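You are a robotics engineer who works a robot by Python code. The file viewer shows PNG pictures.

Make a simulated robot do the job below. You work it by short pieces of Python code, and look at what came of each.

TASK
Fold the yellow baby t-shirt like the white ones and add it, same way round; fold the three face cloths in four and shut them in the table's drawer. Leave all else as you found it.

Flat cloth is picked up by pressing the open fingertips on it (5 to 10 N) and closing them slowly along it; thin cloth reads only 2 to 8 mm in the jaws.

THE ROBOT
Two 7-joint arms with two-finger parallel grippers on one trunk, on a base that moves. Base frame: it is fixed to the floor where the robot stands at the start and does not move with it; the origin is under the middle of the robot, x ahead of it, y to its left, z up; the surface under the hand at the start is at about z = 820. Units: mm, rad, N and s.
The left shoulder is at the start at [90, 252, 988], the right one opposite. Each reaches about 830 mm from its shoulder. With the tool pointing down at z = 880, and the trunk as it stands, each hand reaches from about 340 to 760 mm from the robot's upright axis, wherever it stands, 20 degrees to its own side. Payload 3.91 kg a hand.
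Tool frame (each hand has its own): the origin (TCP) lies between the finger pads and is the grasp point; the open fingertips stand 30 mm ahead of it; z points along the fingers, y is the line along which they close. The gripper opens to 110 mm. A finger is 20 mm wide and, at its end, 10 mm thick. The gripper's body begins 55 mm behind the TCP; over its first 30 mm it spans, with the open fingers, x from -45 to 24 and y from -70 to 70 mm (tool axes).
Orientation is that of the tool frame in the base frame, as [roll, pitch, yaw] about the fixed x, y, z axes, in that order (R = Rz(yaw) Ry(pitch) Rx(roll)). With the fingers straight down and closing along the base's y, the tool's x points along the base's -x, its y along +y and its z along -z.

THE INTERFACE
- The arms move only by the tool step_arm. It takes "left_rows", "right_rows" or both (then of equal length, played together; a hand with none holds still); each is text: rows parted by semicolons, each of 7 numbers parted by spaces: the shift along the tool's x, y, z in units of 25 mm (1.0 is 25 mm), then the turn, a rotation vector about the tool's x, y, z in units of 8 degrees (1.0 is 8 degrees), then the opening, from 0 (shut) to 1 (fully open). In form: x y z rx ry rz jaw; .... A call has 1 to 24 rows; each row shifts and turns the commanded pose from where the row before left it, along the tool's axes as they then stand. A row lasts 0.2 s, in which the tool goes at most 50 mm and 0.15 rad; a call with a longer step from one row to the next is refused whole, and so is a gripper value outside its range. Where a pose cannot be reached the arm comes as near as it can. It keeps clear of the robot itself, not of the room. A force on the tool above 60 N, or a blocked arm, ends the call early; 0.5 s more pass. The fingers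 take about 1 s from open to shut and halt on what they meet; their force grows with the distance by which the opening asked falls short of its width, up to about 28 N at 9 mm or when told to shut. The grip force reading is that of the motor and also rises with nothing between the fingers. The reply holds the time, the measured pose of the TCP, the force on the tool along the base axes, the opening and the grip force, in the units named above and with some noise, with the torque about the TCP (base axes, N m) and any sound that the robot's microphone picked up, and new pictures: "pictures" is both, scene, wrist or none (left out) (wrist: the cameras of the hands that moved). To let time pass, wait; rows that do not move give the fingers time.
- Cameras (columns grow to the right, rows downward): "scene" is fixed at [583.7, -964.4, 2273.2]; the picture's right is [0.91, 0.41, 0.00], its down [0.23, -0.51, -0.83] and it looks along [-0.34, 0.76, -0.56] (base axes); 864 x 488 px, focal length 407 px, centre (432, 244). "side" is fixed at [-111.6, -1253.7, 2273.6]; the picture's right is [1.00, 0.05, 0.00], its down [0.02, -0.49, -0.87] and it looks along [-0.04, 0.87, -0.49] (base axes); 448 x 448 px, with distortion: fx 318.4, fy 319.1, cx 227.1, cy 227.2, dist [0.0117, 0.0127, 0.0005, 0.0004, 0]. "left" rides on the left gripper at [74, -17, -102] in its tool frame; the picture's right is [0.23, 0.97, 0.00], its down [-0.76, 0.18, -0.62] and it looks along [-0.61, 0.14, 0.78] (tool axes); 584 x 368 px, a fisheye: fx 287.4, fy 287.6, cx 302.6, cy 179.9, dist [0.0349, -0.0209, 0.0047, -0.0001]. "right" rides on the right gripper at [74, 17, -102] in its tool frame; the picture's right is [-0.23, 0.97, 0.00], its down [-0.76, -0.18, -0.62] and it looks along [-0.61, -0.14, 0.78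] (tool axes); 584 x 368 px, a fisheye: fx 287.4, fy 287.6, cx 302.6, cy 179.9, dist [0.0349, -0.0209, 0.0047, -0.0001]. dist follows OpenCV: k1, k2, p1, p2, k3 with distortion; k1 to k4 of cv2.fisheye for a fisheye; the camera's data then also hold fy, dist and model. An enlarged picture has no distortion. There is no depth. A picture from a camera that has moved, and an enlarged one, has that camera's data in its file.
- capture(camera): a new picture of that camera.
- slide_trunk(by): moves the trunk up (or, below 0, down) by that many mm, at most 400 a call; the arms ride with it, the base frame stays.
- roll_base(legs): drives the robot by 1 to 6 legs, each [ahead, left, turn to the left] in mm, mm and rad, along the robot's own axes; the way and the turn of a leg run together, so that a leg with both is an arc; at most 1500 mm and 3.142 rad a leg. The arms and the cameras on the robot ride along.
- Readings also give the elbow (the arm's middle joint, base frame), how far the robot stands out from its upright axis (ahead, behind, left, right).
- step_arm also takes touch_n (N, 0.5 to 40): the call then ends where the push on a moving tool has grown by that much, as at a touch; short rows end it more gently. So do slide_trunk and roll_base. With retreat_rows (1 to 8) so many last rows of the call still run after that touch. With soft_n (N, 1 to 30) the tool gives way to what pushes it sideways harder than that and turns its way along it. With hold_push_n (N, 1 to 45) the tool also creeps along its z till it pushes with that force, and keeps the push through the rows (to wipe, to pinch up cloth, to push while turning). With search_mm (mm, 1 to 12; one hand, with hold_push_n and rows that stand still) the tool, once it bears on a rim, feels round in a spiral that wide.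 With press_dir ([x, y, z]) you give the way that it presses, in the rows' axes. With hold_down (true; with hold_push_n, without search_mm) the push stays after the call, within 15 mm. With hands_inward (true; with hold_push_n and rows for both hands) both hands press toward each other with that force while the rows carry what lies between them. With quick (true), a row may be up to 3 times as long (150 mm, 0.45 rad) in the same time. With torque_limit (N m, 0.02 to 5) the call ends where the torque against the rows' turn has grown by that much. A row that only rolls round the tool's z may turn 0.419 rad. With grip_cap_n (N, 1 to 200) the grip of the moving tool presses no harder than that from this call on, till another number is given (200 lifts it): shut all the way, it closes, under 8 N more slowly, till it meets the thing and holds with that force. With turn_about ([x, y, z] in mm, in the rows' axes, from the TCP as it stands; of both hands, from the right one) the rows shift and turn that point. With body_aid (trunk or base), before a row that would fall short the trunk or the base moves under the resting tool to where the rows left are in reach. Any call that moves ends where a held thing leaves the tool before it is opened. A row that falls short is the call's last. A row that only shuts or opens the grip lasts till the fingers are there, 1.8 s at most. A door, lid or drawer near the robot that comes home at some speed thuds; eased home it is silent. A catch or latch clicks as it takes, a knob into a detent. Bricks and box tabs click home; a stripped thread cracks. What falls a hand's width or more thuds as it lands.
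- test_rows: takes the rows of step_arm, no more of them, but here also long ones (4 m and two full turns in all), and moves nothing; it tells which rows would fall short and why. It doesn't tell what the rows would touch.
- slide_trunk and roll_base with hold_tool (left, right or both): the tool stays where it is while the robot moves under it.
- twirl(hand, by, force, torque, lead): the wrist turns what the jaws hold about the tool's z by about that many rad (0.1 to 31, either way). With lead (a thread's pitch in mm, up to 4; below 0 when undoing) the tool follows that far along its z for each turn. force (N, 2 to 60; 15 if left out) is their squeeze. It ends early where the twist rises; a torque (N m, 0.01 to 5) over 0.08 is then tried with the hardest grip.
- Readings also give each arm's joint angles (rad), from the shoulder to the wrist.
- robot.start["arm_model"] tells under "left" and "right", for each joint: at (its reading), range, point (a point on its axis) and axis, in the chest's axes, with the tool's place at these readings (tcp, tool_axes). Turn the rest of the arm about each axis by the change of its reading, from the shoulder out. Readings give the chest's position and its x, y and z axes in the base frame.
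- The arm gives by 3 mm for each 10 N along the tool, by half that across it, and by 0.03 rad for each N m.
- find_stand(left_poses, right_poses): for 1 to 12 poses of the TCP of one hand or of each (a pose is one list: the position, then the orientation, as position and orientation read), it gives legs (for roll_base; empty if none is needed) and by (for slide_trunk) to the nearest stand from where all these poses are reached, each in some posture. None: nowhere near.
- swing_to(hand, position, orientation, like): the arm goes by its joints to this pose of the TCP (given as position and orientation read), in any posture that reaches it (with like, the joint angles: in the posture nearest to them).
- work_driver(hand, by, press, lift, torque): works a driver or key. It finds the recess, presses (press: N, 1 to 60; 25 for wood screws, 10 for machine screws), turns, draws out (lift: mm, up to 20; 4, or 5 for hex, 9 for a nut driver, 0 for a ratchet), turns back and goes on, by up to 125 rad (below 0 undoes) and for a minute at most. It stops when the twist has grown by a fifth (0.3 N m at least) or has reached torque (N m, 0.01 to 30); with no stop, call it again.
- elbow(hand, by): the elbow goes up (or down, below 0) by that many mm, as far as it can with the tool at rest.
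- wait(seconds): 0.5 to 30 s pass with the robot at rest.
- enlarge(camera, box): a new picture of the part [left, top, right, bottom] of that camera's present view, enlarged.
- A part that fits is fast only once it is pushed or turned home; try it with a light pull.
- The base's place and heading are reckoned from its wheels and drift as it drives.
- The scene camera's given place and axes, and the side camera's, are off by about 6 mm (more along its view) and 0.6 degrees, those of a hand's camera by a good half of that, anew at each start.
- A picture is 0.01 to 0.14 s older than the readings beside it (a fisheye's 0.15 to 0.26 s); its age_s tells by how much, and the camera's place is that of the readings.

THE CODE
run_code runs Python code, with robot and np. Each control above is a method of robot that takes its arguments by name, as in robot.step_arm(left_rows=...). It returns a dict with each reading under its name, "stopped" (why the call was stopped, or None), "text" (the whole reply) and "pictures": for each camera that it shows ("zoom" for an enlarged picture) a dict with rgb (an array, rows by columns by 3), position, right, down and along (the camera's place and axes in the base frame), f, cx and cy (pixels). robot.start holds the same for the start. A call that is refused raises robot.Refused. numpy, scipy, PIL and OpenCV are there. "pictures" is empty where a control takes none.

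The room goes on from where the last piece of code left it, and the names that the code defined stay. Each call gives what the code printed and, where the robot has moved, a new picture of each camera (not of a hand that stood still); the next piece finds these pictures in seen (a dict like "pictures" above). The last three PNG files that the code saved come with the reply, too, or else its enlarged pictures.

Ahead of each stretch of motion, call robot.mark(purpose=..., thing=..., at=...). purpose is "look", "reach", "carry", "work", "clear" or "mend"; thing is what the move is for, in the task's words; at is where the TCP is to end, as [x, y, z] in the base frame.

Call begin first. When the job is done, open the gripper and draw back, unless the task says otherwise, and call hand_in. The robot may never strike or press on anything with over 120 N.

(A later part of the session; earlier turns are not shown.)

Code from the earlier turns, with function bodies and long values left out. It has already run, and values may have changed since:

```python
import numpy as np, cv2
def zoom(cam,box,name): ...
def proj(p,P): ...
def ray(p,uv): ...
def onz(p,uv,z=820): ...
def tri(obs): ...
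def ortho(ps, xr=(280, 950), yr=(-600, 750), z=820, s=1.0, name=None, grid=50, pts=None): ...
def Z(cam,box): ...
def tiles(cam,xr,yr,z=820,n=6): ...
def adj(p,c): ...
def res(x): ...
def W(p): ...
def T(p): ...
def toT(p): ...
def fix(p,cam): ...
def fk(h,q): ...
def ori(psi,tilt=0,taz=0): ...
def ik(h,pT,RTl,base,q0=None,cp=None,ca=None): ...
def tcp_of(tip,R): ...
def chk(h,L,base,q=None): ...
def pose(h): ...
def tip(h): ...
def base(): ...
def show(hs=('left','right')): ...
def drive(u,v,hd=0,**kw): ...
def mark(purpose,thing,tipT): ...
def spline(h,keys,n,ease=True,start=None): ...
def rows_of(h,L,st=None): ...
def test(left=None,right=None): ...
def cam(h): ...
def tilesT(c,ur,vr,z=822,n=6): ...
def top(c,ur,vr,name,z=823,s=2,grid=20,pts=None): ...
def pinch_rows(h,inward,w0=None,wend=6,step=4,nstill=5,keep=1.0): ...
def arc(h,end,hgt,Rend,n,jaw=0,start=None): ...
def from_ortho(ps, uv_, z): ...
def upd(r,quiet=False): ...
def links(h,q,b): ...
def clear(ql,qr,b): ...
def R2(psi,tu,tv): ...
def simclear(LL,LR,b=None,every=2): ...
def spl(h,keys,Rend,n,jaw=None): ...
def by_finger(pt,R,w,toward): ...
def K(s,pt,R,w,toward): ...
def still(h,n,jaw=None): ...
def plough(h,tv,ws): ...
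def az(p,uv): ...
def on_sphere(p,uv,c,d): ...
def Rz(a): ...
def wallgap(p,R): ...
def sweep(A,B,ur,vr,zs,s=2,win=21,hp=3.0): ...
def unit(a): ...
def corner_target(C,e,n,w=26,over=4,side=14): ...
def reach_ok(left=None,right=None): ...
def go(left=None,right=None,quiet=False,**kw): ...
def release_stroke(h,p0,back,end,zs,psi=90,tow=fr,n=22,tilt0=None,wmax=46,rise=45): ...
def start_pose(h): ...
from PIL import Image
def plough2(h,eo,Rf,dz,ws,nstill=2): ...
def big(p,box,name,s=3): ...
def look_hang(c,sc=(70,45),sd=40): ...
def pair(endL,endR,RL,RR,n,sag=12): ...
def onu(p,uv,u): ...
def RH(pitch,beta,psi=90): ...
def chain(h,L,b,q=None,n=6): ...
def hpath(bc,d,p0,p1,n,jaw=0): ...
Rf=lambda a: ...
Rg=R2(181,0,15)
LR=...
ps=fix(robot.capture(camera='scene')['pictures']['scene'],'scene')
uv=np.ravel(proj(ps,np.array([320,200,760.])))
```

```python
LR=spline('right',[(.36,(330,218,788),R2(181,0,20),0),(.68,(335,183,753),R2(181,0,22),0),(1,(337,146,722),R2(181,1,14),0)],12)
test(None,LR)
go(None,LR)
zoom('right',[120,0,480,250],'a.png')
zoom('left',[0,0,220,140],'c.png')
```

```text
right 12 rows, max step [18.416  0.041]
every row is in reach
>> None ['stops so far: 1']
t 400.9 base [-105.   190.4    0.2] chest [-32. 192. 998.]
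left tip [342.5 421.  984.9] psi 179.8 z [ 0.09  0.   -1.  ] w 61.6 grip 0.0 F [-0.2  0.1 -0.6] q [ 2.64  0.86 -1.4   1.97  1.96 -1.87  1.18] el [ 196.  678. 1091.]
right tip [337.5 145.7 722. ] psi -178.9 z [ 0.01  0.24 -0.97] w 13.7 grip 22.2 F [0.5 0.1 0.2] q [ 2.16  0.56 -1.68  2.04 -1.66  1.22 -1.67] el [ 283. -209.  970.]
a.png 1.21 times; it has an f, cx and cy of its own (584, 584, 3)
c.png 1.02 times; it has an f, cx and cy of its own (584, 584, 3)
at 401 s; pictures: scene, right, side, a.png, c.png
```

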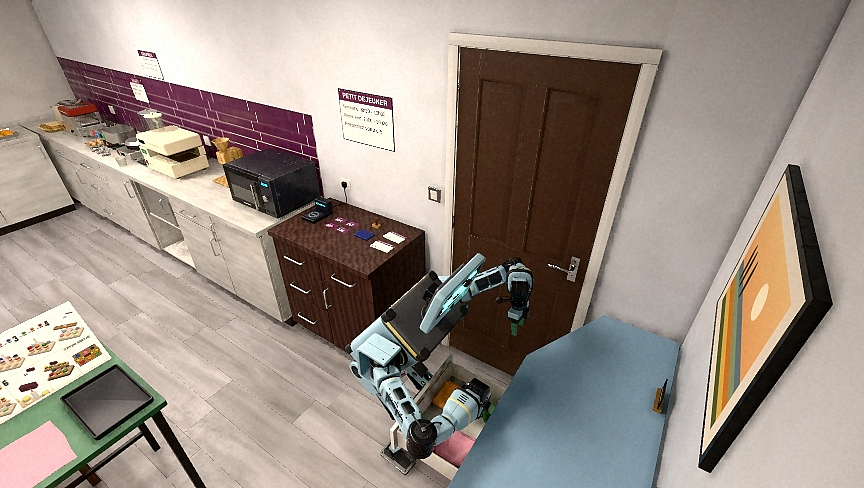

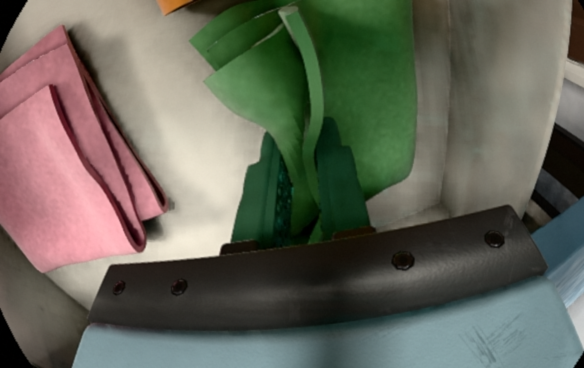

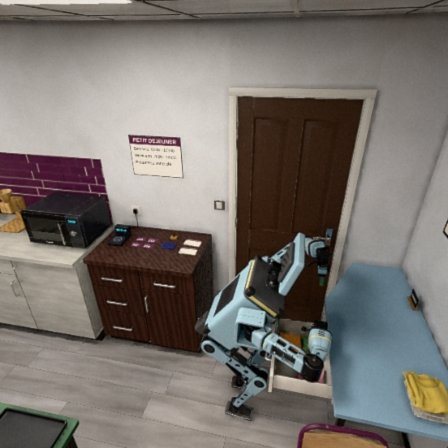

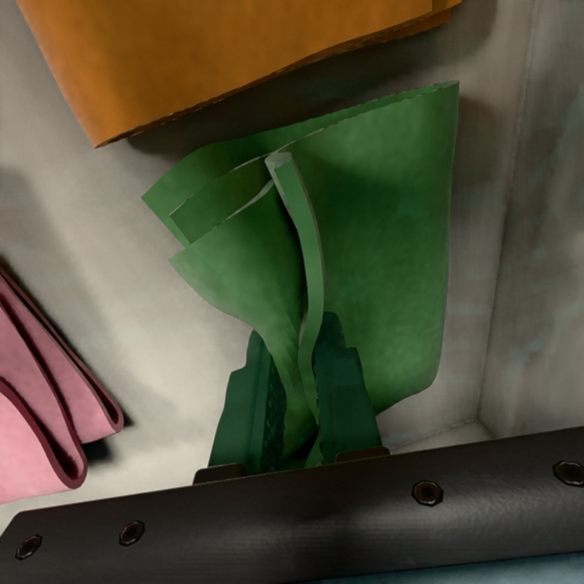

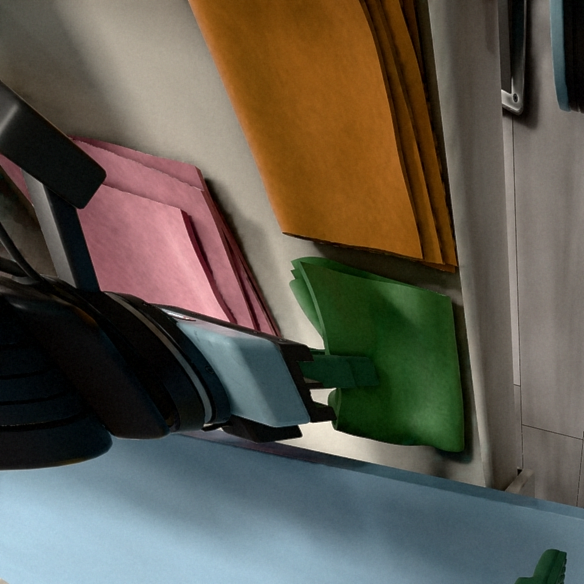

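```python
Rr=R2(181,1,14)
LR=spline('right',[(.06,(337,146,722),Rr,40),(.18,(337,144,722),Rr,66),(.5,(336,100,724),R2(181,1,6),66),(.75,(333,94,782),R2(180,1,2),62),(1,(318,105,865),R2(180,0,0),50)],14)
test(None,LR)
mark('clear','green face cloth',(318,105,865))
go(None,LR)
zr=toT(zoom('right',[150,0,470,200],'a.png'))
top('right',(200,440),(40,290),'b.png',z=699,s=3)
zl=toT(zoom('left',[0,0,220,140],'c.png'))
```

```text
right 14 rows, max step [24.444  0.039]
every row is in reach
>> None ['stops so far: 1']
t 404.3 base [-105.   190.4    0.2] chest [-33. 192. 999.]
left tip [342.4 420.9 984.8] psi 179.8 z [ 0.09  0.   -1.  ] w 61.6 grip 0.0 F [-0.7  0.3 -0.3] q [ 2.64  0.87 -1.4   1.97  1.96 -1.87  1.18] el [ 196.  678. 1092.]
right tip [317.5 105.3 865.5] psi 180.0 z [ 0.  0. -1.] w 51.7 grip 0.0 F [0.2 0.2 0.3] q [ 2.48  0.53 -1.55  2.05 -1.29  1.6  -1.61] el [ 276. -201. 1069.]
a.png 1.41 times; it has an f, cx and cy of its own (584, 584, 3)
c.png 1.02 times; it has an f, cx and cy of its own (584, 584, 3)
at 404 s; pictures: scene, right, side, a.png, b.png, c.png
```

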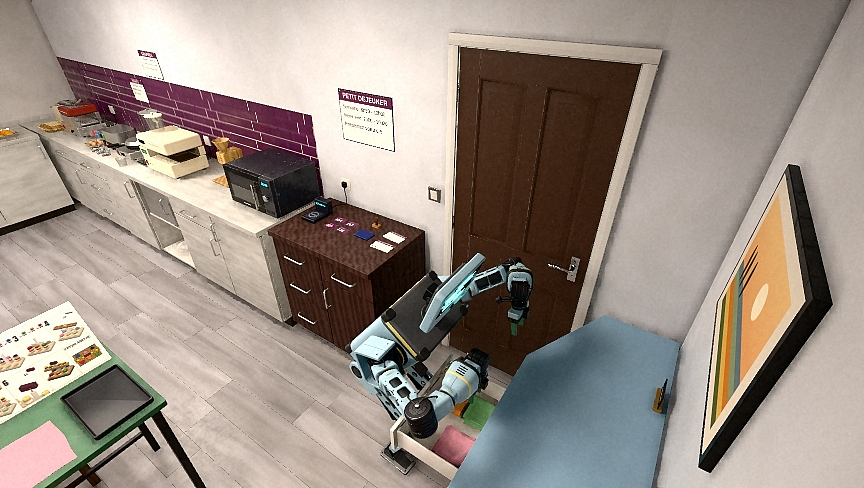

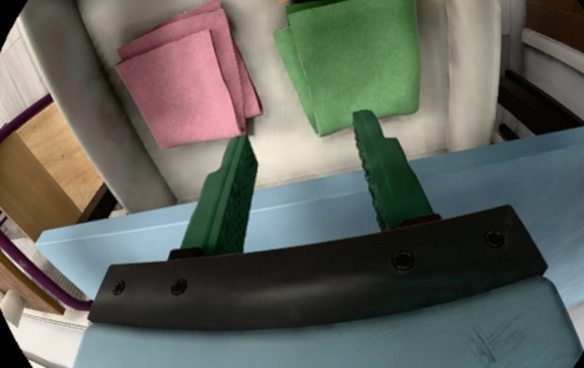

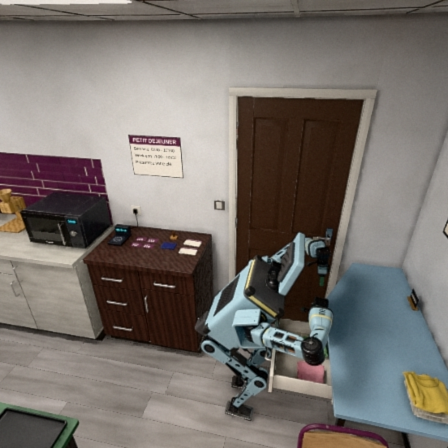

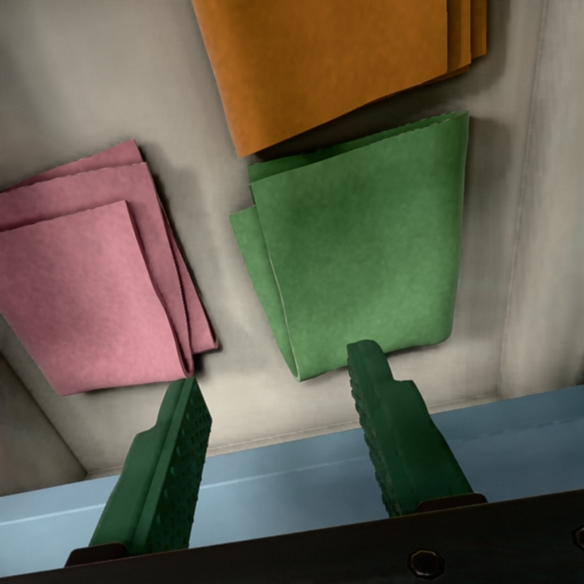

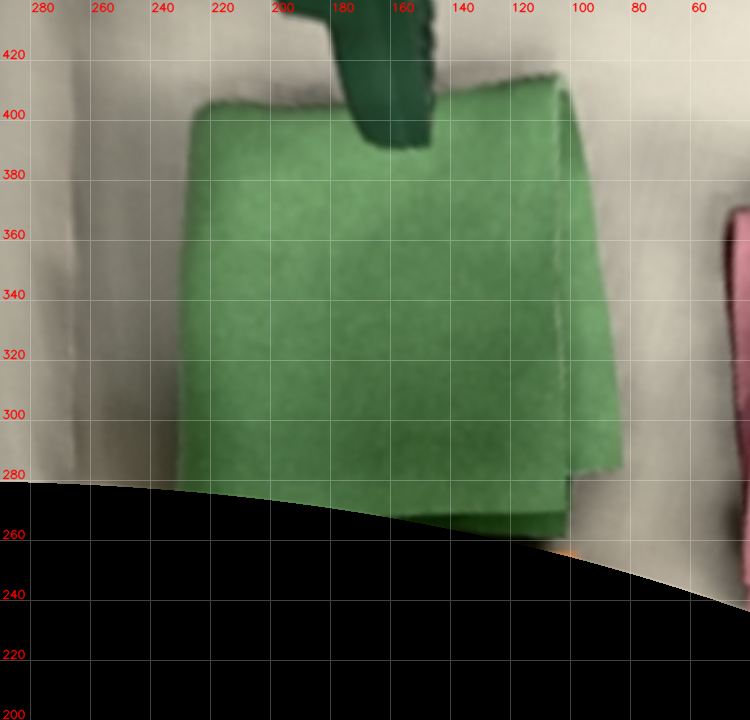

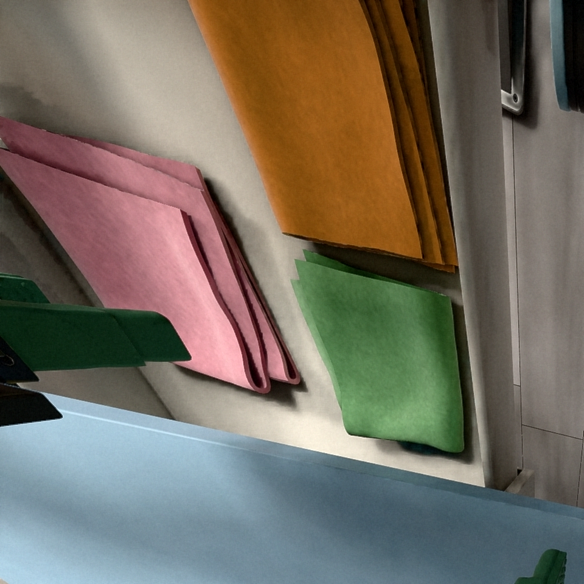

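```python
mark('reach','drawer',(75,64,757))
drive(-378,172,0)
ps=fix(robot.capture(camera='side')['pictures']['side'],'side'); uv=np.ravel(proj(ps,np.array([240,65,730.])))
db=fix(zoom('side',[int(uv[0]-48),int(uv[1]-48),int(uv[0]+48),int(uv[1]+48)],'b.png'),'side')
ps=fix(robot.capture(camera='scene')['pictures']['scene'],'scene'); uv=np.ravel(proj(ps,np.array([240,65,730.])))
da=fix(zoom('scene',[int(uv[0]-90),int(uv[1]-62),int(uv[0]+90),min(488,int(uv[1]+62))],'a.png'),'scene')
zr=toT(zoom('right',[100,0,500,260],'c.png'))
```

```text
>> None ['stops so far: 1']
t 406.5 base [-374.8  174.4    0.2] chest [-301.  176.  999.]
left tip [ 73.  405.2 985.4] psi 179.9 z [ 0.09  0.   -1.  ] w 61.6 grip 0.1 F [-0.7 -0.2 -0.3] q [ 2.64  0.87 -1.4   1.97  1.96 -1.87  1.18] el [ -73.  663. 1092.]
right tip [ 48.7  89.7 865.6] psi -179.9 z [ 0.  0. -1.] w 51.7 grip 0.0 F [0.1 0.  0.1] q [ 2.48  0.53 -1.55  2.05 -1.29  1.6  -1.61] el [   8. -216. 1069.]
b.png 4.68 times; it has an f, cx and cy of its own (448, 448, 3)
a.png 3.94 times; it has an f, cx and cy of its own (488, 864, 3)
c.png 1.04 times; it has an f, cx and cy of its own (584, 584, 3)
at 407 s; pictures: scene, right, left, side, b.png, a.png, c.png
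```

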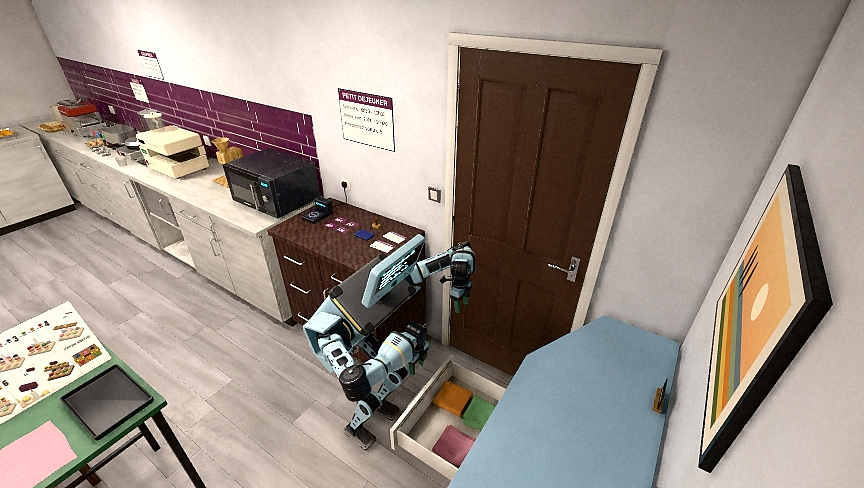

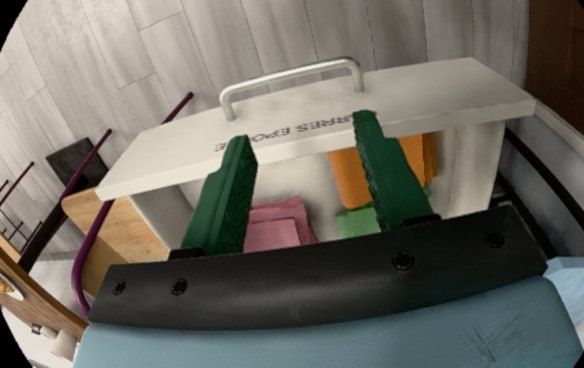

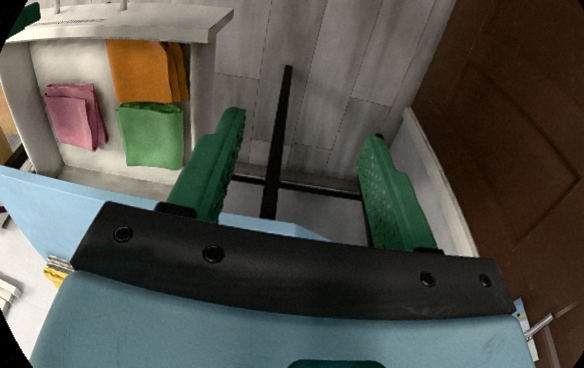

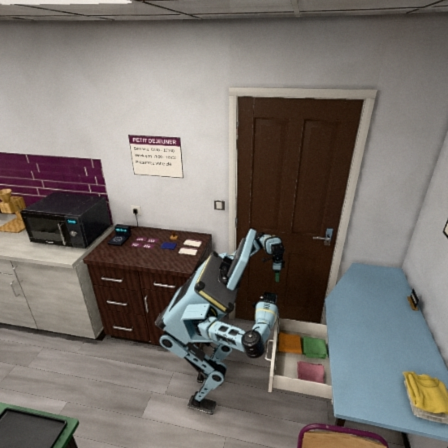

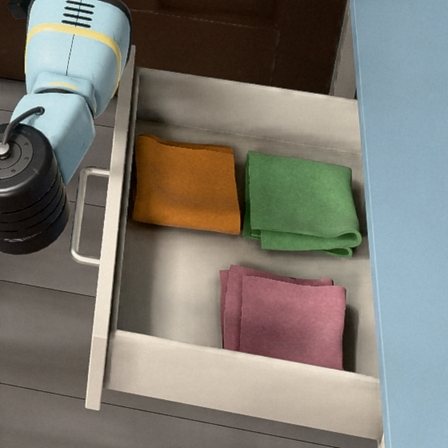

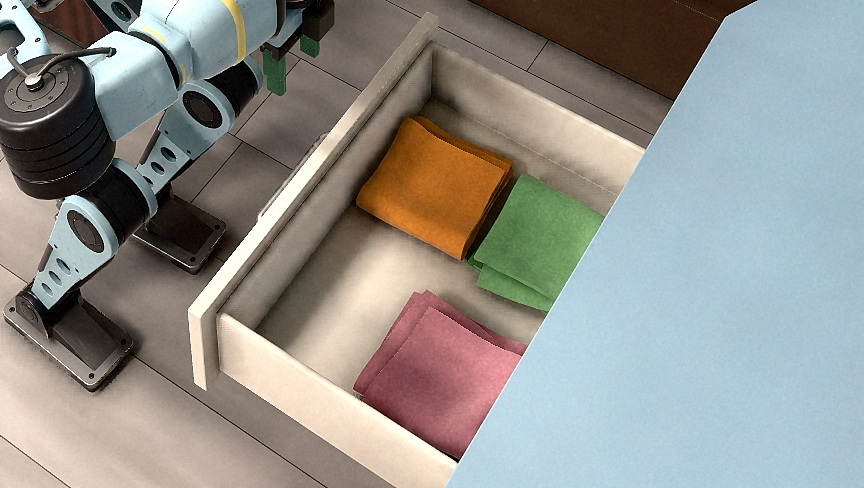

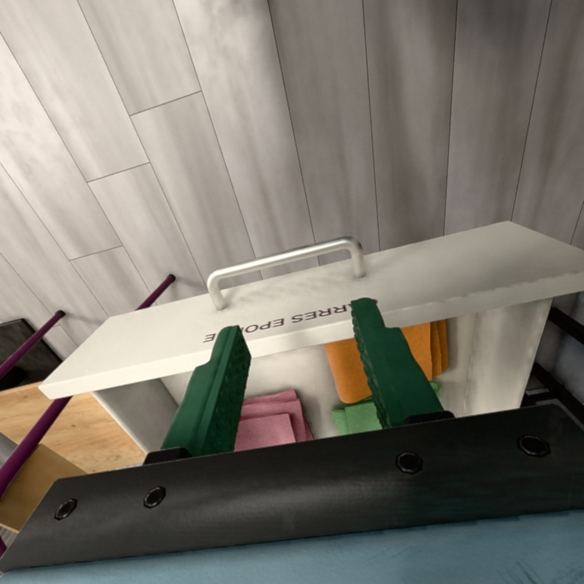

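```python
for uv in [(221,306),(359,273)]: print(np.round(onz(zr,uv,713),1))
print(np.round(onz(zr,(290,340),792),1))
uf=float(np.mean([onz(zr,uv,713)[0] for uv in [(221,306),(359,273)]])); print(uf)
L1=spline('right',[(.55,(52,74,795),R2(180,22,0),48),(1,(uf-18,68,757),R2(180,35,0),46)],8)
st=(L1[-1][0]-30*L1[-1][1][:,2],L1[-1][1],46)
L2=spline('right',[(1,(uf+275,71,757),R2(180,46,0),46)],20,start=st)
test(None,L1+L2[::2]+[(np.array([uf+315,71,757.]),R2(180,46,0),46)])
```

```text
[ 91.7  -0.6 713. ]
[ 89.5 141.2 713. ]
[ 99.5  71.9 792. ]
90.6135951112716
right 19 rows, max step [48.272  0.107]
every row is in reach
at 407 s; pictures: scene, side
```

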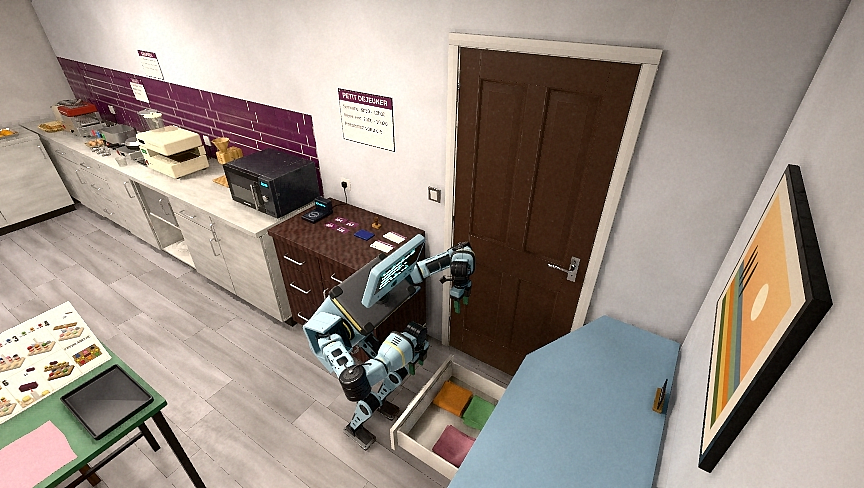

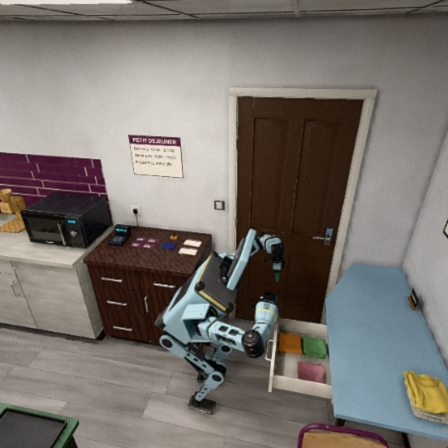

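```python
go(None,L1,quiet=True)
mark('work','drawer',(397,71,757))
L2=spline('right',[(1,(uf+266,71,757),R2(180,46,0),46)],20)
r=go(None,L2)
print([l for l in r['text'].split('\n') if 'sound' in l or 'heard' in l])
if r['stopped'] is None:
    t0=tip('right')
    L3=spline('right',[(1,(uf+322,71,757),None,46)],14,ease=False)
    r=go(None,L3,touch_n=10)
    print([l for l in r['text'].split('\n') if 'sound' in l or 'heard' in l])
ps=fix(robot.capture(camera='side')['pictures']['side'],'side'); uv=np.ravel(proj(ps,np.array([380,65,730.])))
db=fix(zoom('side',[int(uv[0]-40),int(uv[1]-40),int(uv[0]+40),int(uv[1]+40)],'b.png'),'side')
```

```text
>> None ['stops so far: 1']
>> None ['stops so far: 1']
t 413.6 base [-375.2  174.4    0.2] chest [-302.  176.  999.]
left tip [ 72.9 405.3 985.2] psi 179.9 z [ 0.09  0.   -1.  ] w 61.6 grip 0.1 F [-0.3  0.1 -0.3] q [ 2.64  0.87 -1.4   1.97  1.96 -1.87  1.18] el [ -73.  663. 1092.]
right tip [356.8  71.  757.4] psi 179.9 z [ 0.72  0.   -0.7 ] w 45.9 grip 0.5 F [-4.1  0.1 -1.8] q [ 2.27  0.39 -1.9   1.49 -2.33  1.02 -1.69] el [  34. -176.  997.]
[]
>> stopped in row 12 (right hand): the force on the tool changed by as much as was asked; the commanded pose now lies on the row's line, as far along as the tool got ['heard: click', 'stops so far: 1', "stopped in row 12 (right hand): the force on the tool changed by as much as was asked; the commanded pose now lies on the row's line, as far along as the tool got"]
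t 416.6 base [-375.1  174.4    0.2] chest [-302.  176.  999.]
left tip [ 72.7 405.4 985.3] psi 179.9 z [ 0.09  0.   -1.  ] w 61.6 grip 0.1 F [-0.7  0.2 -0.4] q [ 2.64  0.87 -1.4   1.97  1.96 -1.87  1.18] el [ -73.  663. 1092.]
right tip [396.7  71.8 756.4] psi -179.8 z [ 0.71  0.   -0.7 ] w 45.6 grip 0.1 F [-5.7 -1.8 -1.1] q [ 2.24  0.32 -1.88  1.28 -2.24  0.93 -1.84] el [  41. -151.  990.]
['heard: click']
b.png 5.62 times; it has an f, cx and cy of its own (448, 448, 3)
at 417 s; pictures: scene, right, side, b.png
```

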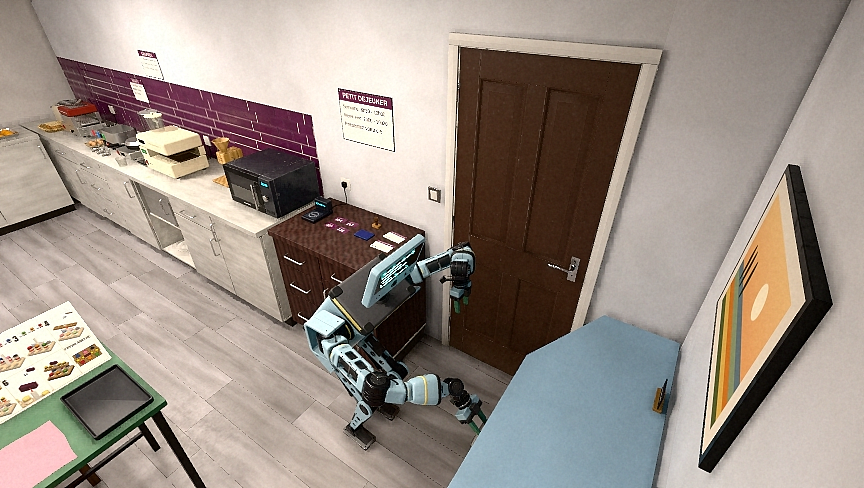

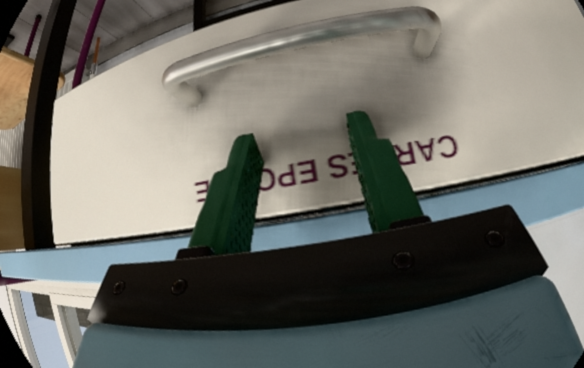

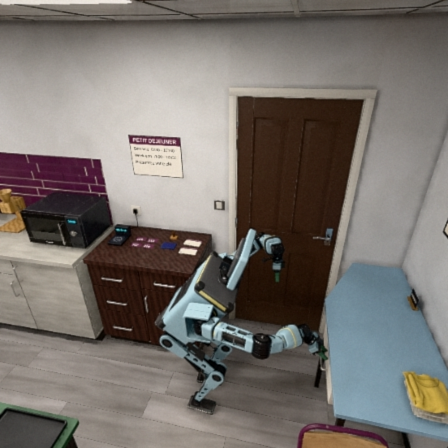

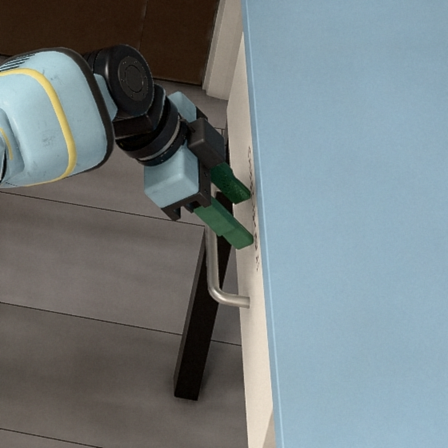

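```python
LR=spline('right',[(.3,(340,65,800),R2(180,42,0),52),(1,(150,-50,950),R2(180,18,0),62)],12)
test(None,LR)
mark('clear','drawer',(150,-50,950))
go(None,LR)
ps=fix(robot.capture(camera='side')['pictures']['side'],'side'); uv=np.ravel(proj(ps,np.array([815,-145,860.]))); print(uv)
zoom('side',[int(uv[0]-38),int(uv[1]-36),448,int(uv[1]+36)],'a.png')
uv=np.ravel(proj(ps,np.array([380,65,730.])))
db=fix(zoom('side',[int(uv[0]-40),int(uv[1]-40),int(uv[0]+40),int(uv[1]+40)],'b.png'),'side')
pr=cam('right'); print(np.ravel(proj(pr,np.array([815,-145,860.]))))
Image.fromarray(pr['rgb']).resize((1168,736),Image.BICUBIC).save('c.png')
```

```text
right 12 rows, max step [38.267  0.062]
every row is in reach
>> None ['stops so far: 1']
t 419.5 base [-375.2  174.4    0.2] chest [-302.  176.  998.]
left tip [ 72.9 405.4 985.2] psi 179.9 z [ 0.09  0.   -1.  ] w 61.6 grip 0.0 F [-0.7  0.1 -0.2] q [ 2.64  0.87 -1.4   1.97  1.96 -1.87  1.18] el [ -74.  663. 1092.]
right tip [146.4 -49.3 948.5] psi 179.9 z [ 0.32 -0.   -0.95] w 61.8 grip 0.1 F [-0.5 -0.2 -0.4] q [ 2.7   0.88 -1.64  1.99 -1.45  1.59 -2.02] el [ -75. -311. 1097.]
[426.75630042 392.4710253 ]
a.png 6.33 times; it has an f, cx and cy of its own (448, 448, 3)
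b.png 5.62 times; it has an f, cx and cy of its own (448, 448, 3)
[318.80458084 277.93926995]
at 419 s; pictures: scene, right, side, a.png, b.png, c.png
```

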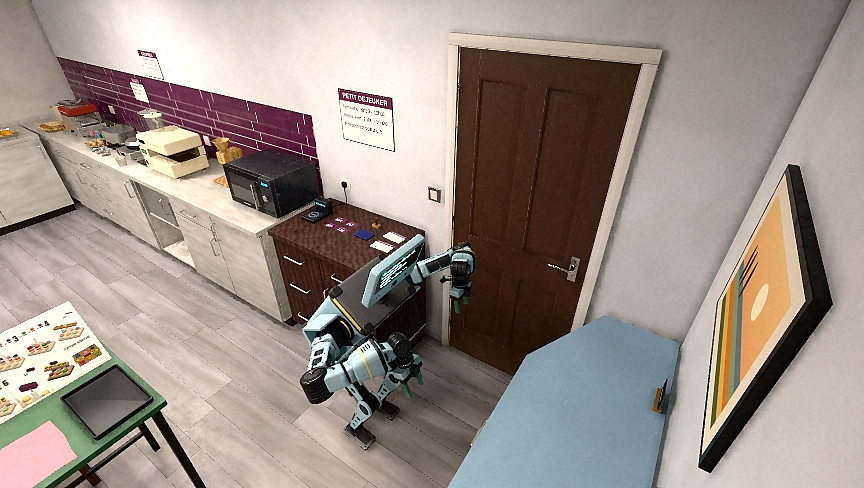

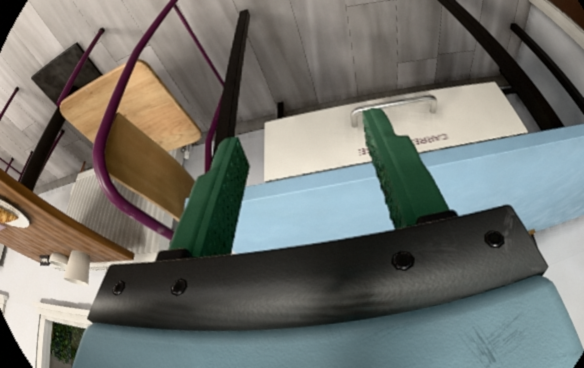

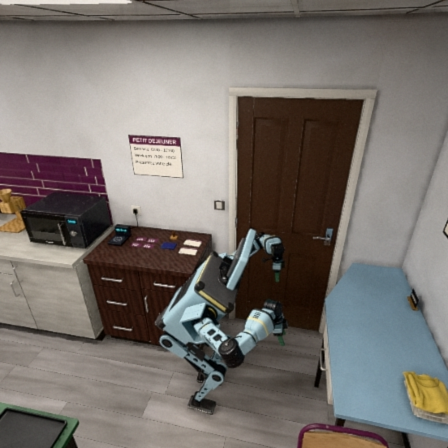

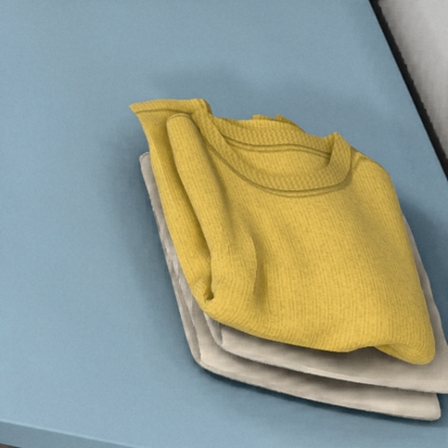

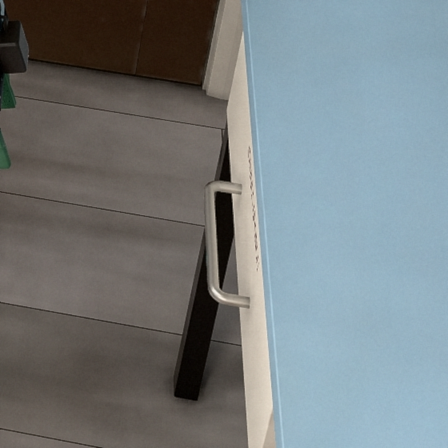

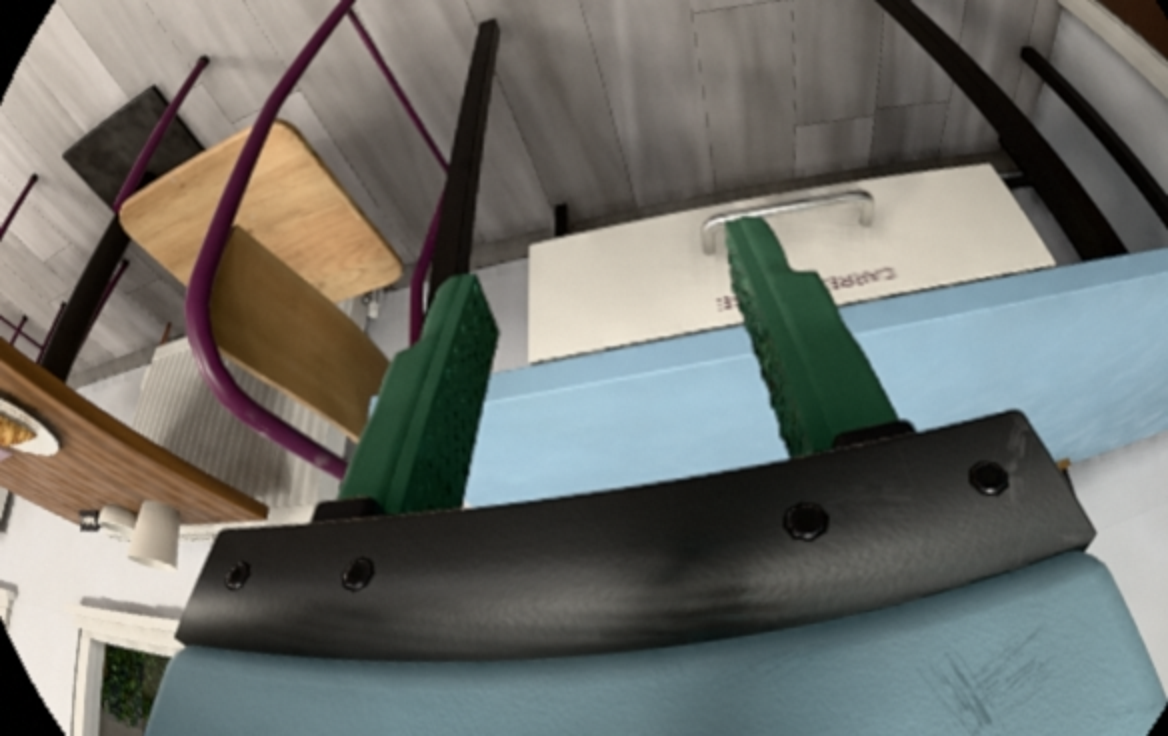

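```python
a0=robot.start['pictures']['side']['rgb']; a1=robot.capture(camera='side')['pictures']['side']['rgb']
Image.fromarray(np.hstack([a0[230:448,270:448],a1[230:448,270:448]])).resize((178*2*3,218*3),Image.BICUBIC).save('a.png')
b0=robot.start['pictures']['scene']['rgb']; b1=robot.capture(camera='scene')['pictures']['scene']['rgb']
d=np.abs(b0.astype(float)-b1.astype(float)).mean(2)
Image.fromarray(np.clip(d*4,0,255).astype(np.uint8)).save('b.png')
```

```text
at 419 s; pictures: a.png, b.png
```

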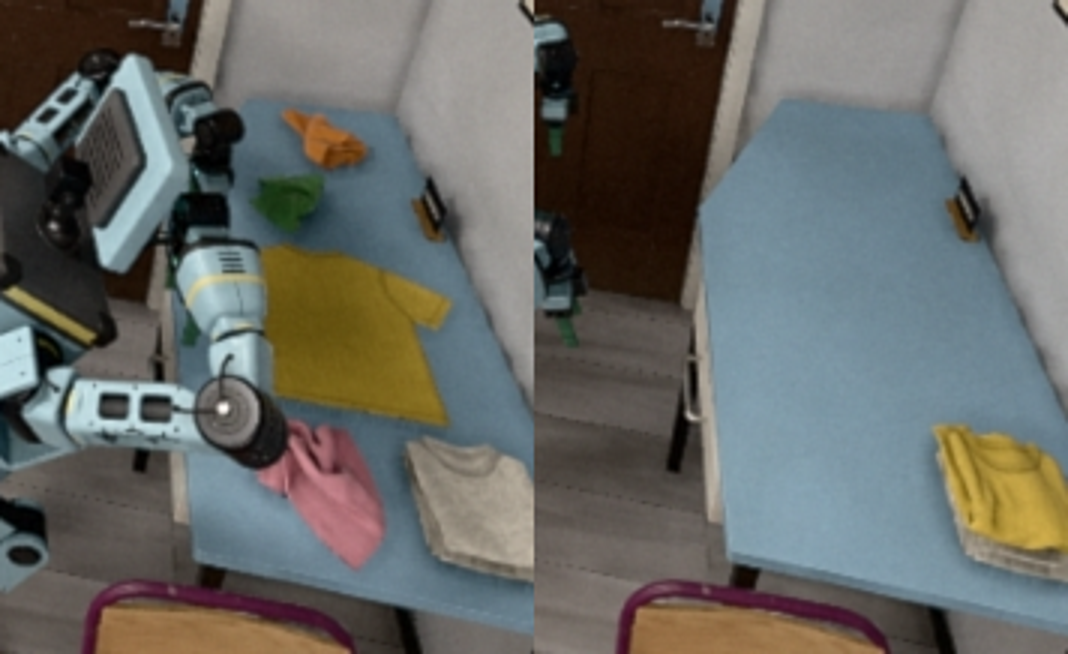

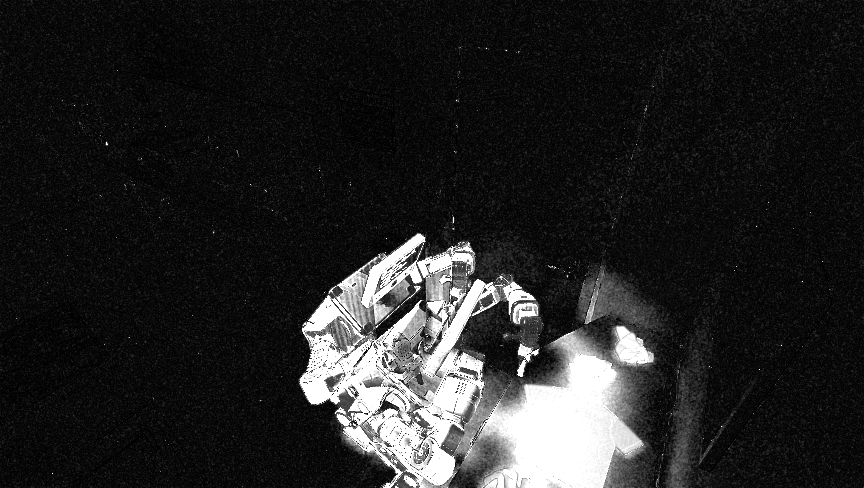

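Request:
hand_in()

```text
Handed in.
```

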